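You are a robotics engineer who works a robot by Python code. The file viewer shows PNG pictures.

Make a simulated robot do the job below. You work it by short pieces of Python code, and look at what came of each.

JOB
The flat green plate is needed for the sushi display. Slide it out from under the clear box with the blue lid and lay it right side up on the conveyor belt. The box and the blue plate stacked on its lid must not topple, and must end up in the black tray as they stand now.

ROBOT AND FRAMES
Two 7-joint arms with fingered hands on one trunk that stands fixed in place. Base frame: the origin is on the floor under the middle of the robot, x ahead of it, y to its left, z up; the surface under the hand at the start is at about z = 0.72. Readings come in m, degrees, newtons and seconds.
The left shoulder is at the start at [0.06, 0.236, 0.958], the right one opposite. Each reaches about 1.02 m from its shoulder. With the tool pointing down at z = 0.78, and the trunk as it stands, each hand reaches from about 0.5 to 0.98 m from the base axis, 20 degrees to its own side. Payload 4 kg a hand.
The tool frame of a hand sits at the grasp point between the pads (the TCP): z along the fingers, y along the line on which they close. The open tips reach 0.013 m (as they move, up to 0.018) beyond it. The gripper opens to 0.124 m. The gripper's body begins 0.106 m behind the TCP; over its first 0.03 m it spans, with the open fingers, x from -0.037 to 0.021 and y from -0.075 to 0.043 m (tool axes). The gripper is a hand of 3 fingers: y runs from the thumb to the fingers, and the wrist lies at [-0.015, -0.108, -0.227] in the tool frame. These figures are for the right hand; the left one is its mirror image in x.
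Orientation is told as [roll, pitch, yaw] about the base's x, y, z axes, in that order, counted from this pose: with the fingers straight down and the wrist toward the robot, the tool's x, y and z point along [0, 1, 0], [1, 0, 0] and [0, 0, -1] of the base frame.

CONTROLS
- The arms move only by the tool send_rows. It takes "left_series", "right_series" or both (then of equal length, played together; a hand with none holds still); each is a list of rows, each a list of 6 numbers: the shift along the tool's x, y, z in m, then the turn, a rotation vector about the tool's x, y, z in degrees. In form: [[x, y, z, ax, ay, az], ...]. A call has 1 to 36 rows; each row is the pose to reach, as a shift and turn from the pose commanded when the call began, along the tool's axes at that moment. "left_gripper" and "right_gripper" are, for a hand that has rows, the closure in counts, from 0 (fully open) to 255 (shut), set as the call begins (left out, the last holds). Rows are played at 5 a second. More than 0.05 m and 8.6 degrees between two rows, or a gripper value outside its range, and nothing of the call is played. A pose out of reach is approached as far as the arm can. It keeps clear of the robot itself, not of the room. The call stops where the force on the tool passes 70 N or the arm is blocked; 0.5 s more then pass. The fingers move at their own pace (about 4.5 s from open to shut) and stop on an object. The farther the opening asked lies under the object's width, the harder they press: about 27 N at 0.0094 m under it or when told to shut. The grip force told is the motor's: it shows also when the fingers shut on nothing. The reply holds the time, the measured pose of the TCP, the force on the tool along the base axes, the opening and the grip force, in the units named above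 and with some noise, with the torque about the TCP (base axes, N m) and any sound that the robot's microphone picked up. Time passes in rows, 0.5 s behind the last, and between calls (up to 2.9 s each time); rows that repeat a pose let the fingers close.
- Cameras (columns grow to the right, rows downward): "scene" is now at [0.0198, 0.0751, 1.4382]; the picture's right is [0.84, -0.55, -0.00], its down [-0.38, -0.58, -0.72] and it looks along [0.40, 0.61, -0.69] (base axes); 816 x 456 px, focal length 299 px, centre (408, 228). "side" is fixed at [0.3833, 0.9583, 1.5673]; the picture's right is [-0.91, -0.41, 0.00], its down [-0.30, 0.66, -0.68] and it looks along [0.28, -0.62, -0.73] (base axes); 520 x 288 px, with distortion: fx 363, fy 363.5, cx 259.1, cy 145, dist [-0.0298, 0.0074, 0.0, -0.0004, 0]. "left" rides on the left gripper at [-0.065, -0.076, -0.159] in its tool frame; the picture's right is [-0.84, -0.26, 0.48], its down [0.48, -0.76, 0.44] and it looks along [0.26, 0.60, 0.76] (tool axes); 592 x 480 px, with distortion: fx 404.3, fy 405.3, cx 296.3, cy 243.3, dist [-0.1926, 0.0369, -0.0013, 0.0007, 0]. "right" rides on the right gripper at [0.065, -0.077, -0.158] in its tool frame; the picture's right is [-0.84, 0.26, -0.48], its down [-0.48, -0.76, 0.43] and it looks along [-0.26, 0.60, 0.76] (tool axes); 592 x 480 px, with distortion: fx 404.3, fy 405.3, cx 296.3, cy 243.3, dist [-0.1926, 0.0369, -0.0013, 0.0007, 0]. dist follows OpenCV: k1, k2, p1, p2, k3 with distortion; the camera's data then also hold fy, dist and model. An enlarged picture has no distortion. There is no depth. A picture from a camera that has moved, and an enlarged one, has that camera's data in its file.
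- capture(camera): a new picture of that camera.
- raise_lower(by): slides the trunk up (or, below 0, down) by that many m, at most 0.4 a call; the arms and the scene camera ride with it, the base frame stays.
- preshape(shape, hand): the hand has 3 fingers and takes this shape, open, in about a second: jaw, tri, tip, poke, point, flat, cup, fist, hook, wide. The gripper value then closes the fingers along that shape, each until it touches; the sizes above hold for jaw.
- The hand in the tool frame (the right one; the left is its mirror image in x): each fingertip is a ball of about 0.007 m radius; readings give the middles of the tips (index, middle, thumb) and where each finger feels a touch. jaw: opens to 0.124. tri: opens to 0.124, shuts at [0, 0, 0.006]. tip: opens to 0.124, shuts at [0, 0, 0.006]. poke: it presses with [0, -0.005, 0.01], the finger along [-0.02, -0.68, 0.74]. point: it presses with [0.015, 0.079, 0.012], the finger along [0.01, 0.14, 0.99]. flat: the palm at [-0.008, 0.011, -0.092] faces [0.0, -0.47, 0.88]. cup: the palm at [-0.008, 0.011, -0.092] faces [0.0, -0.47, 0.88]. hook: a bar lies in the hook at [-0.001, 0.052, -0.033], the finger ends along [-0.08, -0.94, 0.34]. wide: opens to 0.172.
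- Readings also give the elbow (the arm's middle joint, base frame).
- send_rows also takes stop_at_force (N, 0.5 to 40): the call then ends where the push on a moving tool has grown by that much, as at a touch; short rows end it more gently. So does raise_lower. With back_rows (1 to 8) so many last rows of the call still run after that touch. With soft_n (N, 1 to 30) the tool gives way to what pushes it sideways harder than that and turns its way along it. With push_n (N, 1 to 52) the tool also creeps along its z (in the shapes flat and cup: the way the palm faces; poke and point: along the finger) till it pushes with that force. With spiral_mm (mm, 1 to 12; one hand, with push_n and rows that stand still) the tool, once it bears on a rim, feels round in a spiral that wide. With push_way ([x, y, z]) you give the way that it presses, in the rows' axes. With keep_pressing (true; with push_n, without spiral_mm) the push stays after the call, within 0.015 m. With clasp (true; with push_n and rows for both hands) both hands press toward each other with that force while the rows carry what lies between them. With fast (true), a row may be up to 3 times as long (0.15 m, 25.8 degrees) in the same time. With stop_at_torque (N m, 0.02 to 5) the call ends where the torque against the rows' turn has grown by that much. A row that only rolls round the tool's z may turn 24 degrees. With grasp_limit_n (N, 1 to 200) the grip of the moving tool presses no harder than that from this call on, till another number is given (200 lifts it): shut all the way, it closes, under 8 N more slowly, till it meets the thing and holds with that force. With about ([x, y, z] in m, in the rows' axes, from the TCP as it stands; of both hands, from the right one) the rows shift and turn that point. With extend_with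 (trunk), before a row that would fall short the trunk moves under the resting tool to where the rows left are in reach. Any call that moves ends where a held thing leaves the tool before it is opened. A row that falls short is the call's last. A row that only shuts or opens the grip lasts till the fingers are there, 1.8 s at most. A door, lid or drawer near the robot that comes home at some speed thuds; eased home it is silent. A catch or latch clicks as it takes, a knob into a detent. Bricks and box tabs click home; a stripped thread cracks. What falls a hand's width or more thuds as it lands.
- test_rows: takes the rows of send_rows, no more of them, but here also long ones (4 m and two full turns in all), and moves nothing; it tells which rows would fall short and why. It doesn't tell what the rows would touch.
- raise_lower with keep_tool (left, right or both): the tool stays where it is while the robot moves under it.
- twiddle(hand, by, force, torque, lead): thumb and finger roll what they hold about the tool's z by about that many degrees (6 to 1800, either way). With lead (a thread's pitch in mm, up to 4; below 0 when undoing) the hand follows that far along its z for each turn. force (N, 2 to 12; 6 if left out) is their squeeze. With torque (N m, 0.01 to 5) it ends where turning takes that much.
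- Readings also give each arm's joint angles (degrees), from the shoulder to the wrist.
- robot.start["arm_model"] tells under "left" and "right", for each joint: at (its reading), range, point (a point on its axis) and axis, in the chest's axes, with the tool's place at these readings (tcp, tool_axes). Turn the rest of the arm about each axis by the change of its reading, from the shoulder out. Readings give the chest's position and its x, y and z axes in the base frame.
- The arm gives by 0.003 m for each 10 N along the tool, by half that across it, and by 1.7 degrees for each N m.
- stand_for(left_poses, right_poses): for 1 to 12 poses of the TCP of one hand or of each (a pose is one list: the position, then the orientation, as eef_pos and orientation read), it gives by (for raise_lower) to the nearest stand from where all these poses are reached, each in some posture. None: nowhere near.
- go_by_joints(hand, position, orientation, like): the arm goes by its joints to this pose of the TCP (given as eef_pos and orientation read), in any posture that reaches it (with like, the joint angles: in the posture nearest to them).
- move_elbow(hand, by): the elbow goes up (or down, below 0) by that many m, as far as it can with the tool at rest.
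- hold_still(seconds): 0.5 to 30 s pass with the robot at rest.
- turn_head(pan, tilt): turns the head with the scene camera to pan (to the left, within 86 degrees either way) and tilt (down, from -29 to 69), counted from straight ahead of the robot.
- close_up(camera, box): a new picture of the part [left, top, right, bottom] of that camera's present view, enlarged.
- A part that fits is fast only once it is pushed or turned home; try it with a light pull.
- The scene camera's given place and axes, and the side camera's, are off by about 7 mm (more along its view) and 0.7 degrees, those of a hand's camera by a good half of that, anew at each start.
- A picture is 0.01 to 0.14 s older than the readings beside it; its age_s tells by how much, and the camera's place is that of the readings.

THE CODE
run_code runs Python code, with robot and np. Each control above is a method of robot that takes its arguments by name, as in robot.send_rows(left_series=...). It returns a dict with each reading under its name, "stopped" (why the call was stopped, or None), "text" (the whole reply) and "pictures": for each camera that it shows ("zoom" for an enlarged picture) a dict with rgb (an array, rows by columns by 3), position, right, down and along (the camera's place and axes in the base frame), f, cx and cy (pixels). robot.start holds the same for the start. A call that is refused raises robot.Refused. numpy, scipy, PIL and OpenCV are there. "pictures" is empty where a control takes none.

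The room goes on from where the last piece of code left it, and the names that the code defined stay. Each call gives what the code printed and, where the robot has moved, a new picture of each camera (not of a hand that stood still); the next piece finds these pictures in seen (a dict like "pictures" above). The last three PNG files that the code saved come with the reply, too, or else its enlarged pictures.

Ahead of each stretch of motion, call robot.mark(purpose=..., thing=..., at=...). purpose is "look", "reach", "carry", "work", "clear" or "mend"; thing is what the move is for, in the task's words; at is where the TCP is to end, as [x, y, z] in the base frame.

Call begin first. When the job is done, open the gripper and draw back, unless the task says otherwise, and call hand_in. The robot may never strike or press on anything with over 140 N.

Request:
begin()

```text
The code runs in /workdir/runs/start0.
t: 0.0
left_eef_pos: [0.387, 0.4594, 1.0396]
left_orientation: [0.0, 0.1, 0.0]
left_ft_force: [0.1, 0.2, 0.8]
left_ft_torque: [0.01, 0.01, -0.02]
left_grip_width: 0.1232
left_grip_force: 0.2
left_shape: jaw
left_fingertips: [[-0.0081, 0.0695, 0.0046], [0.0086, 0.0682, 0.005], [-0.0003, -0.0689, 0.0023]]
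left_joint angles: [16.3, -24.2, -7.7, 120.8, -4.7, 41.8, -29.0]
left_elbow: [-0.0633, 0.3391, 1.3253]
right_eef_pos: [0.622, 0.0141, 0.9903]
right_orientation: [0.0, 0.1, 0.0]
right_ft_force: [0.5, -0.7, 0.4]
right_ft_torque: [0.02, -0.02, 0.02]
right_grip_width: 0.1239
right_grip_force: 0.0
right_shape: jaw
right_fingertips: [[0.0079, 0.0691, 0.005], [-0.0093, 0.0694, 0.0044], [0.0006, -0.0689, 0.0024]]
right_joint angles: [-31.9, 27.2, 3.1, 96.3, -53.9, 46.4, 62.8]
right_elbow: [0.245, -0.2412, 1.3108]
trunk travel left (down, up): [-0.321, 0.269]
chest position: [0.0014, -0.0004, 0.9582]
chest axes: [[1.0, 0.0004, -0.0011], [-0.0004, 1.0, -0.0008], [0.0011, 0.0008, 1.0]]
head pan, tilt: [56.8, 43.6]
at 0 s; pictures: scene, right, left, side
```

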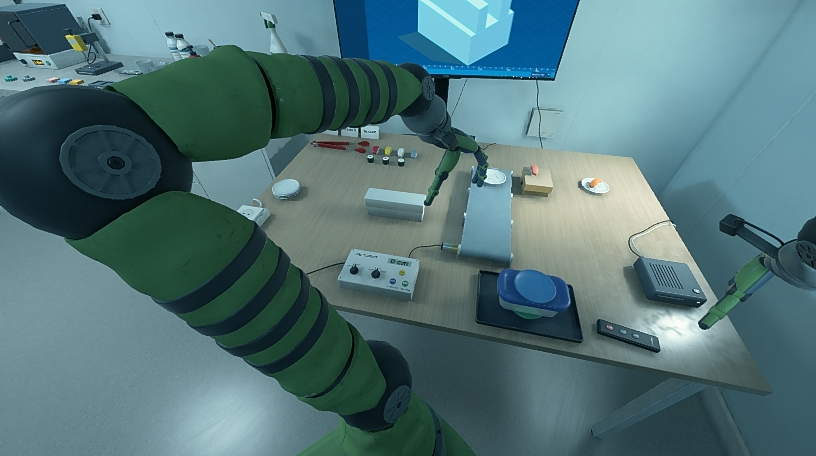

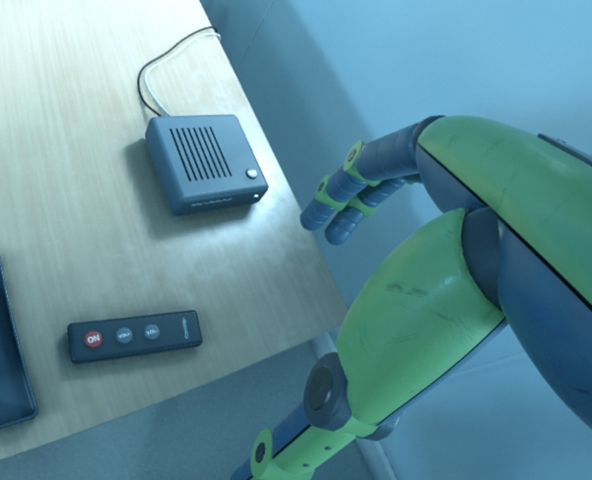

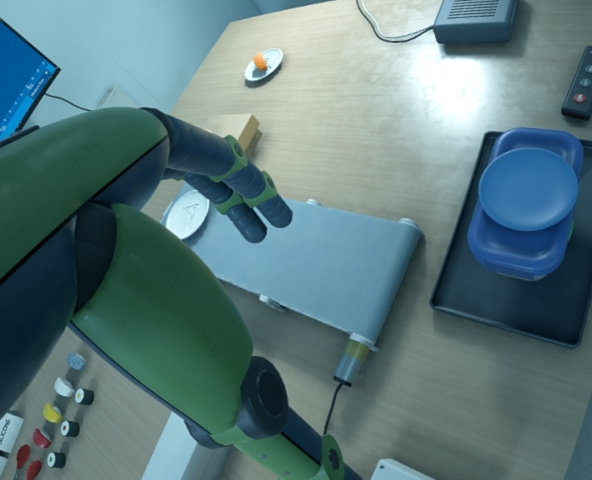

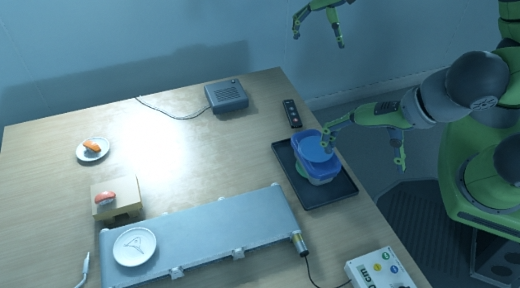

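```python
import json
from PIL import Image
s=robot.start
print({k:(v if k not in('pictures','text') else None) for k,v in s.items()})
for k,p in s['pictures'].items(): print(k,{a:b for a,b in p.items() if a!='rgb'})
Z={}
def zoom(cam,box,name):
    r=robot.close_up(camera=cam,box=box)
    p=r['pictures']['zoom']; Z[name]=p
    Image.fromarray(np.asarray(p['rgb']).astype('uint8')).save(name+'.png')
    print(name,p['rgb'].shape,{a:b for a,b in p.items() if a!='rgb'})
    return p
zoom('scene',[465,245,600,350],'a')
zoom('side',[260,110,370,215],'b')
zoom('left',[420,110,592,355],'c')
```

```text
{'stopped': None, 'text': None, 't': 0.0, 'left_eef_pos': [0.387, 0.4594, 1.0396], 'left_orientation': [0.0, 0.1, 0.0], 'left_ft_force': [0.1, 0.2, 0.8], 'left_ft_torque': [0.01, 0.01, -0.02], 'left_grip_width': 0.1232, 'left_grip_force': 0.2, 'left_shape': 'jaw', 'left_fingertips': [[-0.0081, 0.0695, 0.0046], [0.0086, 0.0682, 0.005], [-0.0003, -0.0689, 0.0023]], 'left_joint angles': [16.3, -24.2, -7.7, 120.8, -4.7, 41.8, -29.0], 'left_elbow': [-0.0633, 0.3391, 1.3253], 'right_eef_pos': [0.622, 0.0141, 0.9903], 'right_orientation': [0.0, 0.1, 0.0], 'right_ft_force': [0.5, -0.7, 0.4], 'right_ft_torque': [0.02, -0.02, 0.02], 'right_grip_width': 0.1239, 'right_grip_force': 0.0, 'right_shape': 'jaw', 'right_fingertips': [[0.0079, 0.0691, 0.005], [-0.0093, 0.0694, 0.0044], [0.0006, -0.0689, 0.0024]], 'right_joint angles': [-31.9, 27.2, 3.1, 96.3, -53.9, 46.4, 62.8], 'right_elbow': [0.245, -0.2412, 1.3108], 'trunk travel left (down, up)': [-0.321, 0.269], 'chest position': [0.0014, -0.0004, 0.9582], 'chest axes': [[1.0, 0.0004, -0.0011], [-0.0004, 1.0, -0.0008], [0.0011, 0.0008, 1.0]], 'head pan, tilt': [56.8, 43.6], 'pictures': None, 'arm_model': {'left': {'at': [16.29, -24.18, -7.75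, 120.82, -4.68, 41.79, -28.99], 'range': [[-129.0, 129.0], [-84.0, 118.0], [-147.0, 147.0], [2.0, 147.0], [-164.0, 164.0], [-115.0, 115.0], [-172.0, 172.0]], 'point': [[0.0592, 0.1759, -0.1612], [0.059, 0.2348, 0.0005], [0.012, 0.2591, 0.1074], [-0.0651, 0.3355, 0.3667], [0.0469, 0.3909, 0.373], [0.2779, 0.4727, 0.3116], [0.3201, 0.4727, 0.2557]], 'axis': [[-0.001, 0.3421, 0.9397], [-0.2801, 0.9019, -0.3287], [0.3941, -0.2041, -0.8961], [-0.3956, 0.8424, -0.3659], [-0.9144, -0.3236, 0.2434], [-0.3872, 0.8748, -0.2914], [-0.6027, -0.0009, 0.798]], 'slides': [False, False, False, False, False, False, False], 'tcp': [0.3857, 0.4578, 0.0849], 'tool_axes': [[-0.0004, 1.0, 0.0009], [1.0, 0.0004, 0.0011], [0.0011, 0.0009, -1.0]]}, 'right': {'at': [-31.87, 27.18, 3.12, 96.3, -53.91, 46.45, 62.83], 'range': [[-129.0, 129.0], [-84.0, 118.0], [-147.0, 147.0], [2.0, 147.0], [-164.0, 164.0], [-115.0, 115.0], [-172.0, 172.0]], 'point': [[0.0592, -0.1772, -0.1615], [0.059, -0.2364, 0.0002], [0.1051, -0.2458, 0.1097], [0.2413, -0.2428, 0.3556], [0.3403, -0.1664, 0.3488], [0.5118, -0.0034, 0.2605], [0.554, -0.0033, 0.2046]], 'axis': [[0.001, 0.3437, -0.9391], [-0.5283, 0.7975, 0.2913], [0.3869, -0.0793, 0.9187], [-0.5686, 0.7638, 0.3054], [0.6791, 0.6454, -0.3497], [-0.7101, 0.4568, -0.5358], [0.6027, 0.001, -0.798]], 'slides': [False, False, False, False, False, False, False], 'tcp': [0.6196, 0.012, 0.0339], 'tool_axes': [[-0.0005, 1.0, 0.0009], [1.0, 0.0005, 0.0011], [0.0011, 0.0009, -1.0]]}}}
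scene {'position': array([0.0198, 0.0751, 1.4382]), 'right': array([ 8.373e-01, -5.467e-01, -4.000e-04]), 'down': array([-0.3779, -0.5783, -0.723 ]), 'along': array([ 0.395 ,  0.6056, -0.6908]), 'f': 299.1, 'cx': 408.0, 'cy': 228.0, 'age_s': 0.122}
right {'position': array([0.546 , 0.0791, 1.1483]), 'right': array([ 0.2585, -0.8358,  0.4844]), 'down': array([-0.7591, -0.4858, -0.4333]), 'along': array([ 0.5974, -0.2556, -0.7601]), 'f': 404.3, 'cx': 296.3, 'cy': 243.3, 'fy': 405.3, 'dist': array([-0.1926,  0.0369, -0.0013,  0.0007,  0.    ]), 'model': 'radial', 'age_s': 0.124}
left {'position': array([0.3121, 0.3933, 1.1999]), 'right': array([-0.2549, -0.8383, -0.4821]), 'down': array([-0.7605,  0.4817, -0.4353]), 'along': array([ 0.5972,  0.2557, -0.7603]), 'f': 404.3, 'cx': 296.3, 'cy': 243.3, 'fy': 405.3, 'dist': array([-0.1926,  0.0369, -0.0013,  0.0007,  0.    ]), 'model': 'radial', 'age_s': 0.115}
side {'position': array([0.3833, 0.9583, 1.5673]), 'right': array([-0.9115, -0.4112,  0.    ]), 'down': array([-0.3   ,  0.6649, -0.6841]), 'along': array([ 0.2813, -0.6235, -0.7294]), 'f': 363.0, 'cx': 259.1, 'cy': 145.0, 'fy': 363.5, 'dist': array([-0.0298,  0.0074,  0.    , -0.0004,  0.    ]), 'model': 'radial', 'age_s': 0.11}
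a (456, 816, 3) {'position': array([0.0198, 0.0751, 1.4382]), 'right': array([ 8.373e-01, -5.467e-01, -4.000e-04]), 'down': array([-0.3779, -0.5783, -0.723 ]), 'along': array([ 0.395 ,  0.6056, -0.6908]), 'f': 1299.1, 'cx': -132.7, 'cy': -73.8, 'age_s': 0.122}
b (289, 520, 3) {'position': array([0.3833, 0.9583, 1.5673]), 'right': array([-0.9115, -0.4112,  0.    ]), 'down': array([-0.3   ,  0.6649, -0.6841]), 'along': array([ 0.2813, -0.6235, -0.7294]), 'f': 996.4, 'cx': 105.8, 'cy': 96.0, 'age_s': 0.11}
c (483, 592, 3) {'position': array([0.3121, 0.3933, 1.1999]), 'right': array([-0.2549, -0.8383, -0.4821]), 'down': array([-0.7605,  0.4817, -0.4353]), 'along': array([ 0.5972,  0.2557, -0.7603]), 'f': 691.5, 'cx': -45.5, 'cy': 262.4, 'age_s': 0.115}
at 0 s; pictures: a.png, b.png, c.png
```

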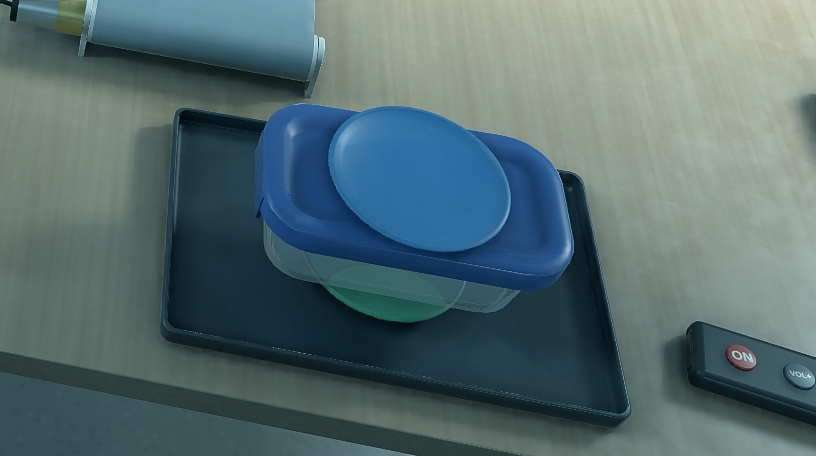

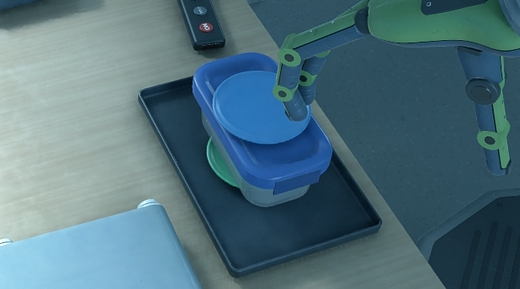

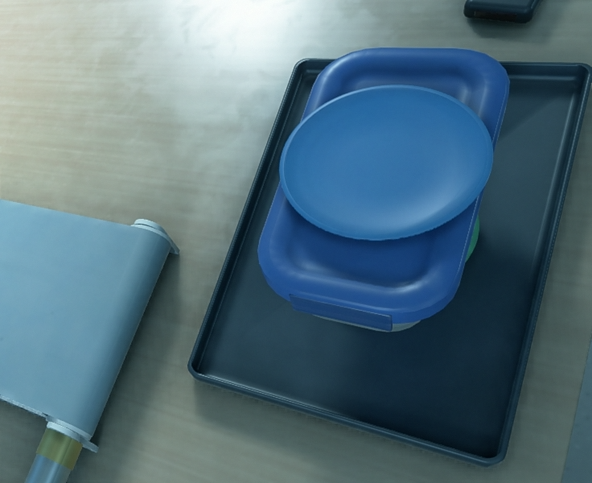

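```python
zoom('scene',[490,262,580,325],'a2')
zoom('side',[280,125,350,190],'b2')
zoom('left',[460,120,592,290],'c2')
```

```text
a2 (456, 816, 3) {'position': array([0.0198, 0.0751, 1.4382]), 'right': array([ 8.373e-01, -5.467e-01, -4.000e-04]), 'down': array([-0.3779, -0.5783, -0.723 ]), 'along': array([ 0.395 ,  0.6056, -0.6908]), 'f': 2165.1, 'cx': -511.2, 'cy': -246.1, 'age_s': 0.122}
b2 (289, 520, 3) {'position': array([0.3833, 0.9583, 1.5673]), 'right': array([-0.9115, -0.4112,  0.    ]), 'down': array([-0.3   ,  0.6649, -0.6841]), 'along': array([ 0.2813, -0.6235, -0.7294]), 'f': 1611.4, 'cx': 11.3, 'cy': 88.8, 'age_s': 0.11}
c2 (483, 592, 3) {'position': array([0.3121, 0.3933, 1.1999]), 'right': array([-0.2549, -0.8383, -0.4821]), 'down': array([-0.7605,  0.4817, -0.4353]), 'along': array([ 0.5972,  0.2557, -0.7603]), 'f': 1003.9, 'cx': -333.6, 'cy': 350.8, 'age_s': 0.115}
at 0 s; pictures: a2.png, b2.png, c2.png
```

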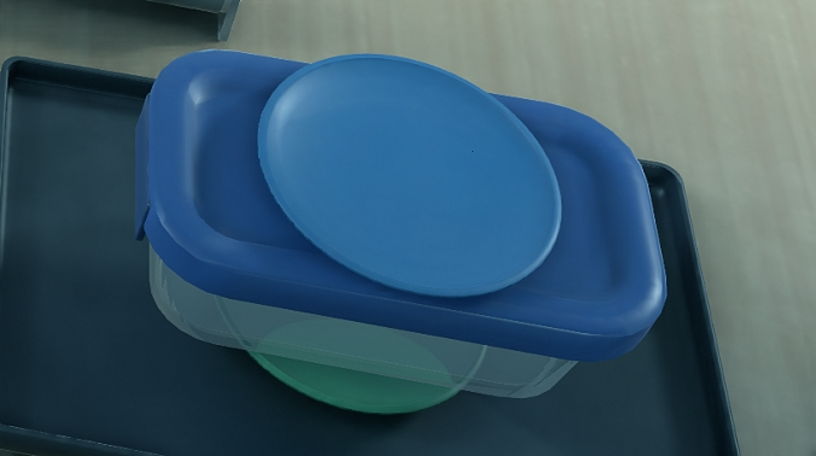

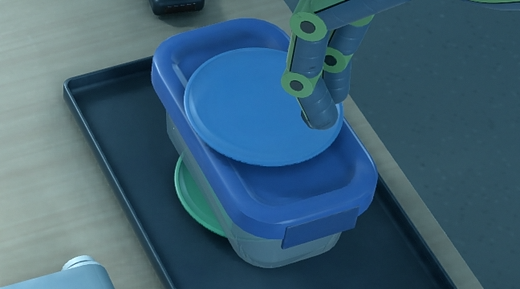

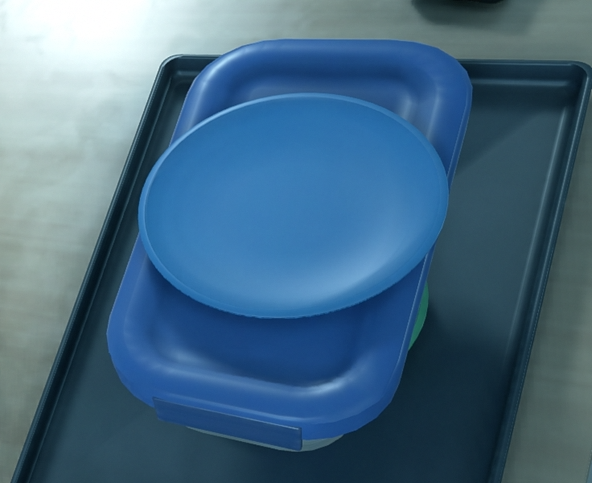

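```python
import cv2
from scipy.optimize import least_squares
from scipy.spatial.transform import Rotation as Rot
np.set_printoptions(precision=4,suppress=True)
def ray(p,uv):
    u,v=uv
    fy=p.get('fy',p['f'])
    if 'dist' in p and p['dist'] is not None:
        K=np.array([[p['f'],0,p['cx']],[0,fy,p['cy']],[0,0,1]])
        x,y=cv2.undistortPoints(np.array([[[u,v]]],float),K,np.array(p['dist'],float))[0,0]
    else: x,y=(u-p['cx'])/p['f'],(v-p['cy'])/fy
    d=np.array(p['along'])+x*np.array(p['right'])+y*np.array(p['down'])
    return np.array(p['position'],float),d/np.linalg.norm(d)
def proj(p,X):
    X=np.atleast_2d(X)-np.array(p['position'])
    z=X@np.array(p['along']);x=X@np.array(p['right'])/z;y=X@np.array(p['down'])/z
    if 'dist' in p and p['dist'] is not None:
        k1,k2,p1,p2,k3=p['dist'];r2=x*x+y*y;k=1+k1*r2+k2*r2**2+k3*r2**3
        x,y=x*k+2*p1*x*y+p2*(r2+2*x*x),y*k+p1*(r2+2*y*y)+2*p2*x*y
    return np.c_[p['cx']+p['f']*x,p['cy']+p.get('fy',p['f'])*y]
def onz(p,uv,z):
    o,d=ray(p,uv);return o+d*(z-o[2])/d[2]
def tri(*obs):
    A=np.zeros((3,3));b=np.zeros(3);R=[ray(p,uv) for p,uv in obs]
    for o,d in R:
        M=np.eye(3)-np.outer(d,d);A+=M;b+=M@o
    X=np.linalg.solve(A,b)
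    return X,np.array([np.linalg.norm(np.cross(X-o,d)) for o,d in R])
a,b,c=Z['a'],Z['b'],Z['c']
print('FL',tri((a,(178,110)),(c,(189,373)),(b,(233,274))))
print('FR',tri((a,(580,173)),(c,(299,61)),(b,(139,92))))
print('NL',tri((a,(162,330)),(c,(500,463)),(b,(382,223))))
print('NR',tri((a,(629,417)),(c,(591,66))))
print('tab',tri((Z['b2'],(283,248)),(Z['c2'],(157,419))),tri((Z['b2'],(355,227)),(Z['c2'],(301,450)),(Z['a2'],(137,239))))
```

```text
FL (array([0.4917, 0.4177, 0.7439]), array([0.0021, 0.0023, 0.0017]))
FR (array([0.6678, 0.2379, 0.7505]), array([0.0012, 0.0001, 0.0013]))
NL (array([0.3737, 0.3011, 0.7471]), array([0.002 , 0.003 , 0.0012]))
NR (array([0.5516, 0.1223, 0.7501]), array([0.0012, 0.0012]))
tab (array([0.4799, 0.3451, 0.7889]), array([0.001, 0.001])) (array([0.4447, 0.3115, 0.7907]), array([0.002 , 0.0019, 0.001 ]))
at 0 s; pictures: none, as the robot has not moved
```

```python
a2,b2,c2=Z['a2'],Z['b2'],Z['c2']
def fitcircle(obs,x0):
    def res(x):
        r=[]
        for p,pts in obs:
            for uv in pts:
                X=onz(p,uv,x[2]);r.append(np.hypot(*(X[:2]-x[:2]))-x[3])
        return r
    f=least_squares(res,x0);return f.x,np.std(f.fun)
bl=fitcircle([(a2,[(258,140),(290,77),(370,54),(470,80),(540,148),(562,210),(535,268),(455,296),(370,280),(295,225)]),
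 (b2,[(184,100),(200,66),(255,47),(343,125),(325,153),(275,166),(225,154),(195,128)]),
 (c2,[(139,210),(175,144),(230,109),(310,93),(390,111),(435,155),(449,200),(425,256),(360,303),(275,318),(200,303),(155,262)])],[.52,.27,.81,.05])
print('blue',bl)
gr=fitcircle([(a2,[(247,350),(275,376),(320,399),(385,413),(430,406),(460,390),(485,350),(217,298)]),
 (b2,[(180,156),(174,178),(182,202),(200,222),(225,236)]),
 (c2,[(428,288),(427,310),(420,332),(409,350)])],[.52,.27,.75,.05])
print('green',gr)
zoom('scene',[505,298,553,325],'a3')
zoom('side',[288,150,330,185],'b3')
zoom('left',[540,195,592,260],'c3')
```

```text
blue (array([0.5208, 0.2692, 0.8246, 0.0499]), np.float64(0.0011689239914967411))
green (array([0.5211, 0.27  , 0.7497, 0.0498]), np.float64(0.0006158450688221772))
a3 (456, 816, 3) {'position': array([0.0198, 0.0751, 1.4382]), 'right': array([ 0.8373, -0.5467, -0.0004]), 'down': array([-0.3779, -0.5783, -0.723 ]), 'along': array([ 0.395 ,  0.6056, -0.6908]), 'f': 4786.1, 'cx': -1528.0, 'cy': -1108.0, 'age_s': 0.122}
b3 (289, 520, 3) {'position': array([0.3833, 0.9583, 1.5673]), 'right': array([-0.9115, -0.4112,  0.    ]), 'down': array([-0.3   ,  0.6649, -0.6841]), 'along': array([ 0.2813, -0.6235, -0.7294]), 'f': 2994.1, 'cx': -152.2, 'cy': -41.1, 'age_s': 0.11}
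c3 (483, 592, 3) {'position': array([0.3121, 0.3933, 1.1999]), 'right': array([-0.2549, -0.8383, -0.4821]), 'down': array([-0.7605,  0.4817, -0.4353]), 'along': array([ 0.5972,  0.2557, -0.7603]), 'f': 2664.6, 'cx': -1671.9, 'cy': 356.4, 'age_s': 0.115}
at 0 s; pictures: a3.png, b3.png, c3.png
```

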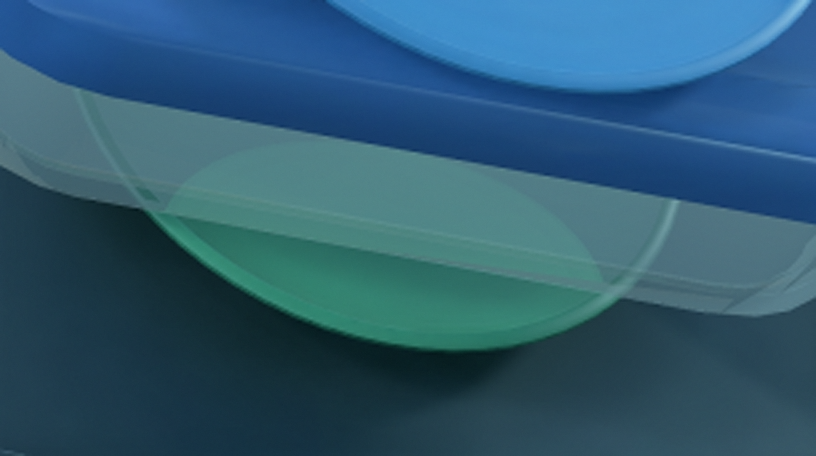

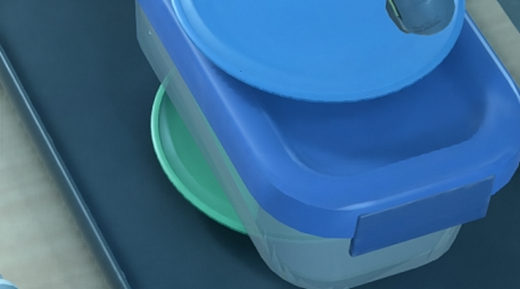

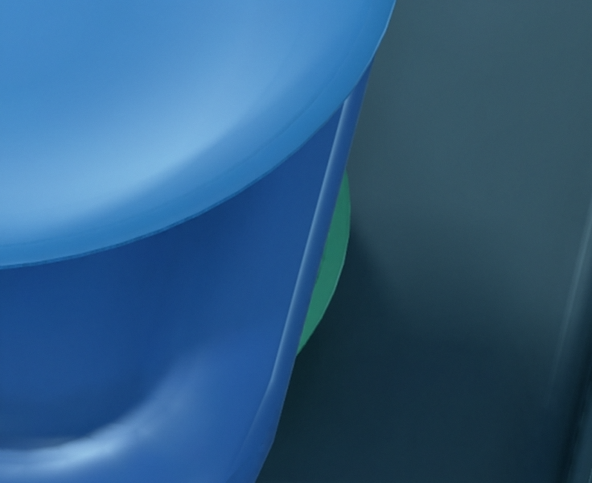

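```python
C=np.array([0.521,0.2697,0]);
U=np.array([0.177,-0.1793,0]);U/=np.linalg.norm(U);V=np.array([-U[1],U[0],0]);K=np.array([0,0,1.])
print(U,V)
def L(X): 
    X=np.array(X)-C;return np.stack([X@U,X@V,X@K],-1)
def W(u,v,z): return C+u*U+v*V+z*K
for z in (0.80,0.806,0.812):
  print(z)
  print('a2',[L(onz(a2,uv,z))[:2].round(3).tolist() for uv in [(147,205),(152,90),(215,50),(300,60),(540,101),(637,160),(666,295),(600,336),(400,302),(215,265)]])
  print('c2',[L(onz(c2,uv,z))[:2].round(3).tolist() for uv in [(108,335),(137,240),(190,90),(280,39),(400,40),(472,90),(433,250),(400,380),(300,428),(155,399)]])
  print('b2',[L(onz(b2,uv,z))[:2].round(3).tolist() for uv in [(157,65),(225,205),(287,229),(358,208),(375,170),(345,120),(240,18),(180,33)]])
print('bottom a2',[L(onz(a2,uv,.75))[:2].round(3).tolist() for uv in [(160,310),(195,339),(300,360),(480,392),(535,397)]])
print('bottom b2',[L(onz(b2,uv,.75))[:2].round(3).tolist() for uv in [(168,135),(200,193),(238,255),(265,267),(325,250)]])
print('bottom c2',[L(onz(c2,uv,.75))[:2].round(3).tolist() for uv in [(190,430),(300,452),(340,437)]])
zoom('scene',[430,150,560,275],'d1')
zoom('side',[80,165,330,288],'d2')
zoom('left',[150,160,440,400],'d3')
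```

```text
[ 0.7025 -0.7117  0.    ] [0.7117 0.7025 0.    ]
0.8
a2 [[-0.082, -0.015], [-0.08, 0.036], [-0.057, 0.06], [-0.026, 0.062], [0.059, 0.061], [0.089, 0.041], [0.09, -0.015], [0.066, -0.037], [0.002, -0.037], [-0.059, -0.035]]
c2 [[-0.055, 0.05], [-0.009, 0.052], [0.069, 0.052], [0.098, 0.024], [0.098, -0.019], [0.075, -0.047], [0.003, -0.048], [-0.051, -0.049], [-0.077, -0.024], [-0.078, 0.025]]
b2 [[0.075, 0.038], [-0.049, 0.047], [-0.079, 0.02], [-0.079, -0.028], [-0.056, -0.053], [-0.012, -0.055], [0.096, -0.033], [0.097, 0.011]]
0.806
a2 [[-0.083, -0.02], [-0.081, 0.031], [-0.058, 0.055], [-0.028, 0.057], [0.056, 0.056], [0.086, 0.036], [0.087, -0.02], [0.063, -0.041], [-0.0, -0.041], [-0.06, -0.04]]
c2 [[-0.057, 0.048], [-0.012, 0.05], [0.065, 0.05], [0.093, 0.022], [0.093, -0.02], [0.07, -0.047], [-0.001, -0.048], [-0.054, -0.049], [-0.079, -0.025], [-0.08, 0.023]]
b2 [[0.069, 0.04], [-0.053, 0.05], [-0.083, 0.023], [-0.083, -0.025], [-0.06, -0.049], [-0.017, -0.052], [0.09, -0.03], [0.091, 0.014]]
0.812
a2 [[-0.084, -0.024], [-0.082, 0.026], [-0.06, 0.05], [-0.029, 0.052], [0.054, 0.051], [0.083, 0.031], [0.084, -0.024], [0.06, -0.045], [-0.002, -0.046], [-0.062, -0.044]]
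c2 [[-0.06, 0.046], [-0.016, 0.048], [0.06, 0.048], [0.088, 0.021], [0.088, -0.02], [0.066, -0.047], [-0.004, -0.049], [-0.056, -0.049], [-0.082, -0.025], [-0.082, 0.022]]
b2 [[0.064, 0.043], [-0.057, 0.052], [-0.087, 0.026], [-0.087, -0.022], [-0.064, -0.046], [-0.021, -0.049], [0.085, -0.027], [0.086, 0.017]]
bottom a2 [[-0.067, -0.023], [-0.055, -0.033], [-0.018, -0.034], [0.043, -0.033], [0.062, -0.031]]
bottom b2 [[0.055, 0.035], [0.001, 0.036], [-0.054, 0.035], [-0.068, 0.023], [-0.069, -0.019]]
bottom c2 [[-0.069, 0.019], [-0.067, -0.022], [-0.057, -0.034]]
d1 (456, 816, 3) {'position': array([0.0198, 0.0751, 1.4382]), 'right': array([ 0.8373, -0.5467, -0.0004]), 'down': array([-0.3779, -0.5783, -0.723 ]), 'along': array([ 0.395 ,  0.6056, -0.6908]), 'f': 1091.2, 'cx': 90.6, 'cy': 284.5, 'age_s': 0.122}
d2 (289, 520, 3) {'position': array([0.3833, 0.9583, 1.5673]), 'right': array([-0.9115, -0.4112,  0.    ]), 'down': array([-0.3   ,  0.6649, -0.6841]), 'along': array([ 0.2813, -0.6235, -0.7294]), 'f': 748.1, 'cx': 372.8, 'cy': -18.4, 'age_s': 0.11}
d3 (483, 592, 3) {'position': array([0.3121, 0.3933, 1.1999]), 'right': array([-0.2549, -0.8383, -0.4821]), 'down': array([-0.7605,  0.4817, -0.4353]), 'along': array([ 0.5972,  0.2557, -0.7603]), 'f': 773.4, 'cx': 299.1, 'cy': 164.4, 'age_s': 0.115}
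at 0 s; pictures: d1.png, d2.png, d3.png
```

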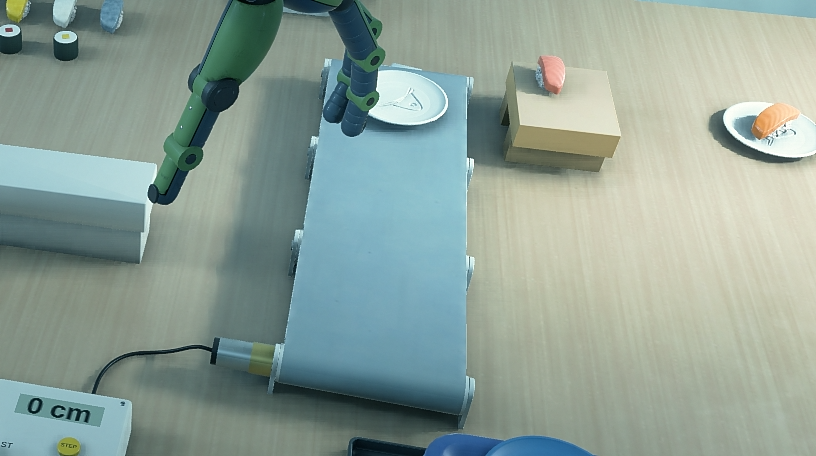

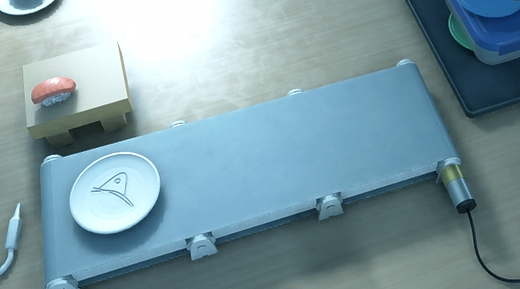

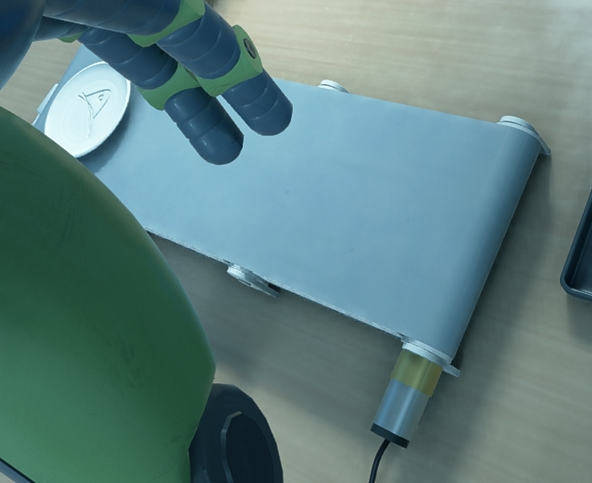

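```python
d1,d2,d3=Z['d1'],Z['d2'],Z['d3']
for n,o in {'post near right':[(d1,(470,378)),(d2,(404,61)),(d3,(513,119))],
 'post 2 right':[(d1,(470,258)),(d2,(295,91)),(d3,(331,82))],
 'post near left':[(d1,(279,345)),(d2,(449,160)),(d3,(418,344))],
 'foot near right':[(d1,(461,428)),(d3,(549,154))],
 'foot near left':[(d1,(271,392)),(d3,(459,375))],
 'post far right':[(d1,(470,78)),(d2,(50,157))],
 'motor end':[(d1,(213,350)),(d2,(468,210)),(d3,(388,441))],
 'fish eye':[(d1,(413,101)),(d2,(118,180)),(d3,(101,98))]}.items():
    X,e=tri(*o);print(n,X,L(X),e)
wp=fitcircle([(d1,[(448,101),(435,120),(405,125),(375,118),(390,70),(425,77)]),(d2,[(70,200),(85,170),(125,152),(155,167),(160,190),(140,222),(100,233),(78,222)]),(d3,[(45,130),(60,90),(98,62),(130,90),(115,130),(78,156)])],[.8,.7,.77,.05]);print(wp,L([*wp[0][:3]]))
P0=s['pictures']
for z in (0.765,0.775,0.785):
    print(z,'d1',[L(onz(d1,uv,z))[:2].round(3).tolist() for uv in [(288,330),(309,200),(467,330),(467,200)]])
    print(z,'d2',[L(onz(d2,uv,z))[:2].round(3).tolist() for uv in [(400,175),(270,212),(350,79),(240,109)]])
    print(z,'d3',[L(onz(d3,uv,z))[:2].round(3).tolist() for uv in [(350,313),(190,247),(450,112),(370,97)]])
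print('table corner',tri((P0['scene'],(773,392)),(P0['side'],(280,67))), tri((P0['scene'],(632,157)),(P0['side'],(5,126)),(P0['left'],(231,23))))
print('edge',[L(onz(P0['scene'],uv,.73)) for uv in [(340,307),(480,335),(600,361),(773,392)]])
print('remote',[L(onz(P0['scene'],uv,.745)) for uv in [(598,319),(597,333),(659,350)]])
print('ctrl',[L(onz(P0['scene'],uv,.77)) for uv in [(419,260),(412,292),(339,281)]])
print('speaker',[L(onz(P0['scene'],uv,.77)) for uv in [(637,257),(652,293),(706,300)]])
zoom('scene',[470,300,530,340],'e1')
zoom('scene',[540,315,600,355],'e2')
zoom('side',[290,180,370,220],'e3')
```

```text
post near right [0.592  0.3942 0.7767] [-0.0388  0.138   0.7767] [0.0025 0.0017 0.0033]
post 2 right [0.7011 0.4949 0.775 ] [-0.0338  0.2864  0.775 ] [0.0031 0.0014 0.0035]
post near left [0.4873 0.5061 0.7748] [-0.1919  0.1421  0.7748] [0.0036 0.0019 0.0044]
foot near right [0.5799 0.3819 0.7375] [-0.0385  0.1207  0.7375] [0.001 0.001]
foot near left [0.4693 0.4917 0.7464] [-0.1942  0.1192  0.7464] [0.001 0.001]
post far right [0.9206 0.7002 0.7781] [-0.0257  0.5868  0.7781] [0.0012 0.0012]
motor end [0.4489 0.5471 0.7558] [-0.2481  0.1436  0.7558] [0.0036 0.0026 0.0024]
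fish eye [0.8241 0.6939 0.7837] [-0.0889  0.5137  0.7837] [0.0045 0.0003 0.0043]
(array([0.8158, 0.7071, 0.7875, 0.0504]), np.float64(0.0027831393837179797)) [-0.1042  0.5171  0.7875]
0.765 d1 [[-0.186, 0.176], [-0.181, 0.356], [-0.036, 0.208], [-0.031, 0.389]]
0.765 d2 [[-0.187, 0.203], [-0.178, 0.359], [-0.035, 0.213], [-0.03, 0.359]]
0.765 d3 [[-0.187, 0.194], [-0.185, 0.345], [-0.035, 0.185], [-0.035, 0.251]]
0.775 d1 [[-0.187, 0.166], [-0.181, 0.344], [-0.039, 0.198], [-0.034, 0.376]]
0.775 d2 [[-0.192, 0.205], [-0.184, 0.36], [-0.042, 0.215], [-0.037, 0.359]]
0.775 d3 [[-0.188, 0.188], [-0.186, 0.336], [-0.04, 0.179], [-0.039, 0.244]]
0.785 d1 [[-0.187, 0.156], [-0.182, 0.331], [-0.042, 0.187], [-0.036, 0.362]]
0.785 d2 [[-0.197, 0.208], [-0.189, 0.36], [-0.049, 0.217], [-0.044, 0.36]]
0.785 d3 [[-0.189, 0.182], [-0.187, 0.327], [-0.044, 0.174], [-0.044, 0.237]]
table corner (array([ 0.8017, -0.1697,  0.7355]), array([0.0004, 0.0004])) (array([1.5071, 0.5229, 0.7386]), array([0.0044, 0.0034, 0.0075]))
edge [array([-0.4844, -0.1078,  0.73  ]), array([-0.1137, -0.1086,  0.73  ]), array([ 0.1632, -0.1141,  0.73  ]), array([ 0.5151, -0.1061,  0.73  ])]
remote [array([ 0.1758, -0.0097,  0.745 ]), array([ 0.1645, -0.0507,  0.745 ]), array([ 0.2969, -0.0653,  0.745 ])]
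ctrl [array([-0.3023,  0.0651,  0.77  ]), array([-0.2999, -0.0469,  0.77  ]), array([-0.5017, -0.0543,  0.77  ])]
speaker [array([0.3209, 0.2117, 0.77  ]), array([0.3185, 0.0837, 0.77  ]), array([0.447 , 0.0897, 0.77  ])]
e1 (456, 816, 3) {'position': array([0.0198, 0.0751, 1.4382]), 'right': array([ 0.8373, -0.5467, -0.0004]), 'down': array([-0.3779, -0.5783, -0.723 ]), 'along': array([ 0.395 ,  0.6056, -0.6908]), 'f': 3410.1, 'cx': -640.8, 'cy': -820.8, 'age_s': 0.122}
e2 (456, 816, 3) {'position': array([0.0198, 0.0751, 1.4382]), 'right': array([ 0.8373, -0.5467, -0.0004]), 'down': array([-0.3779, -0.5783, -0.723 ]), 'along': array([ 0.395 ,  0.6056, -0.6908]), 'f': 3410.1, 'cx': -1438.8, 'cy': -991.8, 'age_s': 0.122}
e3 (289, 520, 3) {'position': array([0.3833, 0.9583, 1.5673]), 'right': array([-0.9115, -0.4112,  0.    ]), 'down': array([-0.3   ,  0.6649, -0.6841]), 'along': array([ 0.2813, -0.6235, -0.7294]), 'f': 2345.4, 'cx': -199.7, 'cy': -211.4, 'age_s': 0.11}
at 0 s; pictures: e1.png, e2.png, e3.png
```

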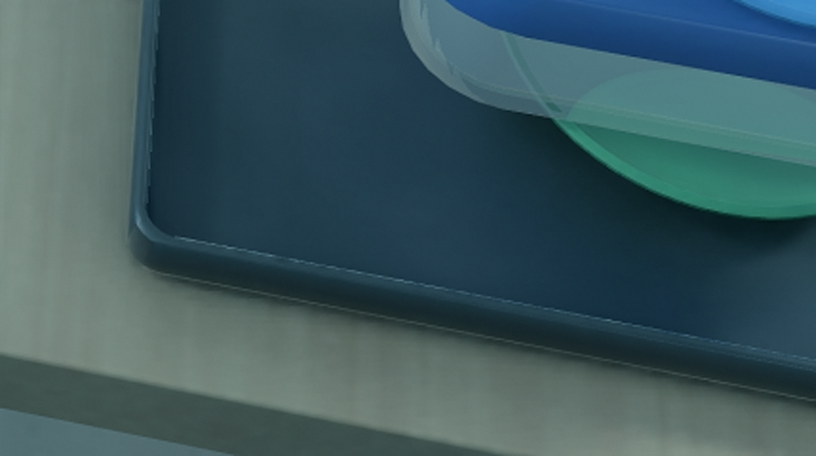

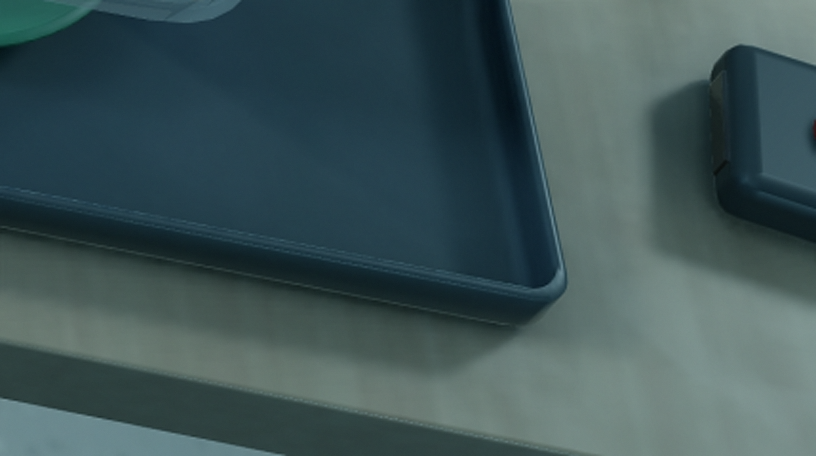

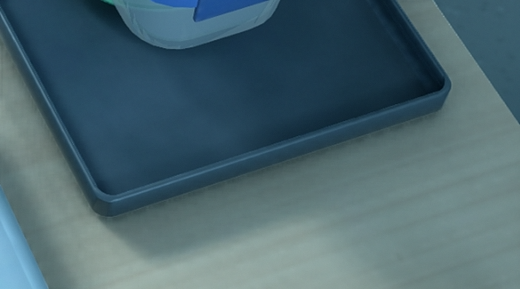

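```python
zoom('scene',[395,95,505,215],'h1')
zoom('side',[310,85,440,180],'h2')
zoom('scene',[690,205,816,335],'h3')
```

```text
h1 (456, 816, 3) {'position': array([0.0198, 0.0751, 1.4382]), 'right': array([ 0.8373, -0.5467, -0.0004]), 'down': array([-0.3779, -0.5783, -0.723 ]), 'along': array([ 0.395 ,  0.6056, -0.6908]), 'f': 1136.7, 'cx': 248.4, 'cy': 505.4, 'age_s': 0.122}
h2 (289, 520, 3) {'position': array([0.3833, 0.9583, 1.5673]), 'right': array([-0.9115, -0.4112,  0.    ]), 'down': array([-0.3   ,  0.6649, -0.6841]), 'along': array([ 0.2813, -0.6235, -0.7294]), 'f': 1096.6, 'cx': -92.5, 'cy': 182.5, 'age_s': 0.11}
h3 (456, 816, 3) {'position': array([0.0198, 0.0751, 1.4382]), 'right': array([ 0.8373, -0.5467, -0.0004]), 'down': array([-0.3779, -0.5783, -0.723 ]), 'along': array([ 0.395 ,  0.6056, -0.6908]), 'f': 1049.3, 'cx': -615.1, 'cy': 80.7, 'age_s': 0.122}
at 0 s; pictures: h1.png, h2.png, h3.png
```

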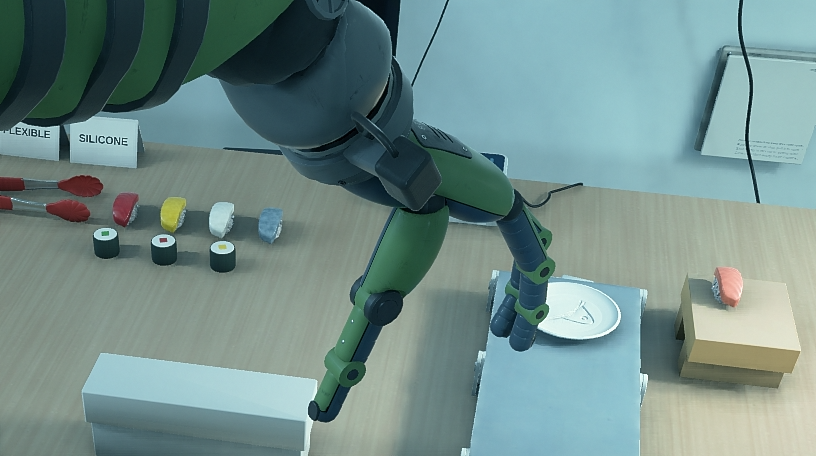

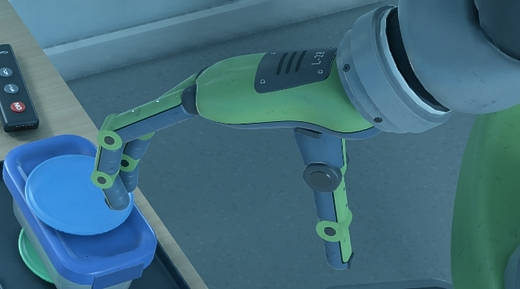

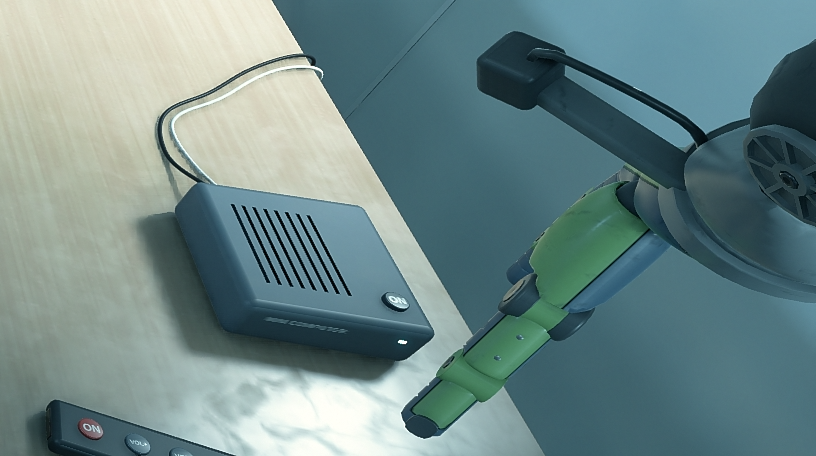

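```python
R0=np.array([[0,1,0],[1,0,0],[0,0,-1.]]).T
def Rof(rpy): return Rot.from_euler('xyz',rpy,degrees=True).as_matrix()@R0
def rpyof(R): return Rot.from_matrix(R@R0.T).as_euler('xyz',degrees=True)
pl,Rl=np.array(s['left_eef_pos']),Rof(s['left_orientation'])
T=lambda X:Rl.T@(X-pl)
h1,h2=Z['h1'],Z['h2'];lc=P0['left']
for n,o in {'thumb IP':[(h1,(351,375)),(lc,(333,457))],'thumb MCP':[(h1,(386,307)),(lc,(268,390))],
 'idx DIP':[(h1,(539,313)),(lc,(267,180))],'idx PIP':[(h1,(544,272)),(lc,(235,147))],'idx MCP':[(h1,(510,205)),(lc,(165,140))],
 'thumb base':[(h1,(425,205)),(lc,(95,235))],'idx tip':[(h1,(521,339)),(lc,(279,215)),(h2,(117,200))]}.items():
    X,e=tri(*o);print(n,T(X),e)
def ontool(p,uv,x):
    o,d=ray(p,uv);o=T(o);d=Rl.T@d;return o+d*(x-o[0])/d[0]
print([ (n,ontool(h2,uv,x)) for n,uv,x in [('mid DIP',(100,181),.02),('mid PIP',(108,141),.02),('mid MCP',(192,100),.015),('tMCP',(322,178),.015),('tIP',(329,232),.012),('palm',(240,128),.02),('palm2',(300,128),.02)]])
print('thenar inner',[ontool(h1,uv,0) for uv in [(447,215),(443,245),(425,280),(400,312),(378,340),(340,400)]])
print('thenar inner lc',[ontool(lc,uv,0) for uv in [(130,208),(185,245),(225,295),(252,345),(290,400),(340,455)]])
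print('palm inner',[ontool(h1,uv,-0.005) for uv in [(450,212),(475,224),(498,222),(515,262),(520,300)]])
for k in ('left',):
  for t in s[k+'_fingertips']:
    X=pl+Rl@np.array(t);print(proj(h1,X),proj(h2,X),proj(lc,X))
pr,Rr=np.array(s['right_eef_pos']),Rof(s['right_orientation'])
for t in s['right_fingertips']:
    X=pr+Rr@np.array(t);print(proj(Z['h3'],X),proj(P0['right'],X),proj(P0['side'],X))
```

```text
thumb IP [-0.0114 -0.058  -0.0333] [0.0011 0.0011]
thumb MCP [-0.0169 -0.0433 -0.0737] [0.0011 0.0011]
idx DIP [-0.0183  0.0701 -0.03  ] [0.0006 0.0006]
idx PIP [-0.0203  0.0647 -0.0603] [0.0009 0.0009]
idx MCP [-0.0145  0.0347 -0.1032] [0.0028 0.0028]
thumb base [-0.0414 -0.0488 -0.1432] [0.0007 0.0007]
idx tip [-0.0034  0.0746  0.003 ] [0.0036 0.0042 0.0065]
[('mid DIP', array([ 0.02  ,  0.0799, -0.027 ])), ('mid PIP', array([ 0.02  ,  0.0796, -0.0624])), ('mid MCP', array([ 0.015 ,  0.0379, -0.1073])), ('tMCP', array([ 0.015 , -0.0422, -0.0778])), ('tIP', array([ 0.012 , -0.0573, -0.035 ])), ('palm', array([ 0.02  ,  0.0083, -0.1014])), ('palm2', array([ 0.02  , -0.0218, -0.1133]))]
thenar inner [array([ 0.    ,  0.0052, -0.1029]), array([ 0.    ,  0.0053, -0.0854]), array([ 0.    , -0.0044, -0.0674]), array([ 0.    , -0.0196, -0.0528]), array([ 0.    , -0.0332, -0.0398]), array([ 0.    , -0.0564, -0.0088])]
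thenar inner lc [array([ 0.    ,  0.0147, -0.1006]), array([ 0.    ,  0.0143, -0.0761]), array([ 0.    ,  0.0021, -0.0569]), array([ 0.    , -0.0145, -0.0457]), array([ 0.    , -0.0323, -0.0276]), array([ 0.    , -0.0524,  0.0034])]
palm inner [array([-0.005 ,  0.0022, -0.1079]), array([-0.005 ,  0.0212, -0.0952]), array([-0.005 ,  0.038 , -0.0911]), array([-0.005 ,  0.0568, -0.0605]), array([-0.005 ,  0.0669, -0.032 ])]
[[516.5045 353.0758]] [[121.9102 190.3156]] [[285.8284 225.3471]]
[[495.7975 340.6078]] [[116.3382 208.4872]] [[262.3919 241.8362]]
[[320.8728 423.7958]] [[334.7495 263.4191]] [[351.9842 494.8333]]
[[521.3303 281.6629]] [[307.4496 222.2225]] [[293.6191  40.1706]]
[[563.0015 304.1119]] [[333.1885 236.4996]] [[295.5145  37.2578]]
[[422.6734 424.3897]] [[239.3557 491.2681]] [[338.7694  48.5032]]
at 0 s; pictures: none, as the robot has not moved
```

```python
AM=s['arm_model']
def fk(hand,q,chest=np.array(s['chest position'])):
    m=AM[hand];R=np.eye(3);t=np.zeros(3);pts=[]
    for i in range(7):
        p=np.array(m['point'][i]);ax=np.array(m['axis'][i]);ax=ax/np.linalg.norm(ax)
        pts.append(R@p+t)
        Ri=Rot.from_rotvec(ax*np.radians(q[i]-m['at'][i])).as_matrix()
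        t=t+R@(p-Ri@p);R=R@Ri
    A=np.array(s['chest axes']).T
    return chest+A@(R@np.array(m['tcp'])+t),A@R@np.array(m['tool_axes']).T,np.array([chest+A@p for p in pts])
def ik(hand,p,R,q0,dz=0,w=1e-4):
    rg=np.array(AM[hand]['range']);ch=np.array(s['chest position'])+dz*K
    def res(q):
        P,Q,_=fk(hand,q,ch);return np.r_[P-p,0.2*Rot.from_matrix(Q@R.T).as_rotvec(),w*0.1*(q-q0)]
    f=least_squares(res,np.clip(q0,rg[:,0]+1,rg[:,1]-1),bounds=(rg[:,0],rg[:,1]))
    return f.x,np.linalg.norm(f.fun[:6]),fk(hand,f.x,ch)[2]
def rot(ax,deg): return Rot.from_rotvec(np.array(ax,float)*np.radians(deg)).as_matrix()
def handR(side,e,roll=0,yaw=0):
    sg=1 if side=='left' else -1
    z=sg*np.cos(np.radians(e))*U-np.sin(np.radians(e))*K;y=V;x=np.cross(y,z)
    return rot(K,yaw)@np.c_[x,y,z]@rot([1,0,0],-roll)
ql0=np.array(s['left_joint angles']);qr0=np.array(s['right_joint angles'])
for e in (30,40,50):
  for yaw in (0,-20):
    R=handR('left',e,0,yaw);p=W(0,0,.752)
    print('L',e,yaw,rpyof(R).round(0),'wrist',L(p+R@[.015,-.108,-.227]),robot.stand_for(left_poses=[[*p,*rpyof(R)]])['text'])
    for dz in (0,.1,.2):
        q,er,pts=ik('left',p,R,ql0,dz);print('   ',dz,q.round(0),round(er,4),'elbow',pts[3])
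for e in (45,60):
    R=handR('right',e,10);p=W(.02,0,.8)
    print('R',e,rpyof(R).round(0),'wrist',L(p+R@[-.015,-.108,-.227]),robot.stand_for(right_poses=[[*p,*rpyof(R)]])['text'])
    for dz in (0,.1,.2):
        q,er,pts=ik('right',p,R,qr0,dz);print('   ',dz,q.round(0),round(er,4),'elbow',pts[3])
```

```text
L 30 0 [-60.   0.  45.] wrist [-0.2041 -0.108   0.8525] by: 0.1
    0 [ 44.  35.  14. 147. -26. -63.  41.] 0.009 elbow [0.2538 0.4994 1.1864]
    0.1 [ 59.  56.  23. 141. -29. -68.  24.] 0.0 elbow [0.2558 0.5732 1.14  ]
    0.2 [ 65.  72.  22. 129. -37. -65.  17.] 0.0 elbow [0.2361 0.5912 1.1204]
L 30 -20 [-60.   0.  25.] wrist [-0.2287 -0.0317  0.8525] by: 0.0
    0 [  18.   33.  -19.  139.  124.   62. -114.] 0.0 elbow [0.2908 0.4264 1.2224]
    0.1 [ 79.  60.  41. 132. -46. -31.  19.] 0.0 elbow [0.1552 0.6201 1.1013]
    0.2 [  34.   64.  -11.  121.  125.   70. -128.] 0.0 elbow [0.3669 0.4837 1.2174]
L 40 0 [-50.   0.  45.] wrist [-0.1835 -0.108   0.8864] by: 0.1
    0 [ 28.  28.   4. 147. -15. -54.  40.] 0.0116 elbow [0.256  0.4437 1.2369]
    0.1 [ 46.  49.  17. 143. -15. -67.  23.] 0.0 elbow [0.2928 0.5273 1.1992]
    0.2 [ 54.  66.  18. 132. -23. -68.  15.] 0.0 elbow [0.29   0.5609 1.1744]
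L 40 -20 [-50.   0.  25.] wrist [-0.2094 -0.0387  0.8864] by: 0.0
    0 [ 58.  30.  30. 141. -38. -35.  36.] 0.0 elbow [0.1968 0.5186 1.2039]
    0.1 [ 63.  49.  29. 135. -36. -39.  19.] 0.0 elbow [0.222  0.577  1.1855]
    0.2 [ 67.  65.  27. 125. -41. -39.  11.] 0.0 elbow [0.225  0.5982 1.1726]
L 50 0 [-40.   0.  45.] wrist [-0.1574 -0.108   0.9163] by: 0.1
    0 [ 18.  24.   2. 147.   2. -46.  29.] 0.0068 elbow [0.2461 0.4106 1.2652]
    0.1 [ 33.  44.  10. 143.  -2. -62.  21.] 0.0 elbow [0.3167 0.4743 1.2491]
    0.2 [ 42.  61.  12. 134.  -9. -68.  15.] 0.0 elbow [0.3387 0.5126 1.2273]
L 50 -20 [-40.   0.  25.] wrist [-0.1848 -0.0477  0.9163] by: 0.0
    0 [ 45.  24.  22. 141. -24. -31.  26.] 0.0 elbow [0.2082 0.4749 1.2412]
    0.1 [ 49.  42.  21. 137. -23. -41.  14.] 0.0 elbow [0.2616 0.5283 1.2394]
    0.2 [ 54.  58.  19. 128. -27. -44.   6.] 0.0 elbow [0.2817 0.5598 1.2274]
R 45 [45. -7. 38.] wrist [ 0.1754 -0.1458  0.9342] by: 0.0
    0 [-13.  57.  19. 100. -86. -17.  83.] 0.0 elbow [ 0.4    -0.2124  1.1676]
    0.1 [ -8.  69.  22.  97. -72. -17.  60.] 0.0 elbow [ 0.4384 -0.2134  1.1858]
    0.2 [ -7.  80.  18.  90. -71. -22.  54.] 0.0 elbow [ 0.4537 -0.1908  1.2121]
R 60 [30. -9. 40.] wrist [ 0.1354 -0.1458  0.9699] by: 0.0
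    0 [-21.  53.  16. 102. -61.  -7.  55.] 0.0 elbow [ 0.3736 -0.1865  1.2015]
    0.1 [-26.  62.   5. 100. -50. -19.  45.] 0.0 elbow [ 0.3919 -0.1346  1.2569]
    0.2 [-25.  74.   2.  95. -46. -25.  38.] 0.0 elbow [ 0.4168 -0.1066  1.2838]
at 0 s; pictures: scene, side
```

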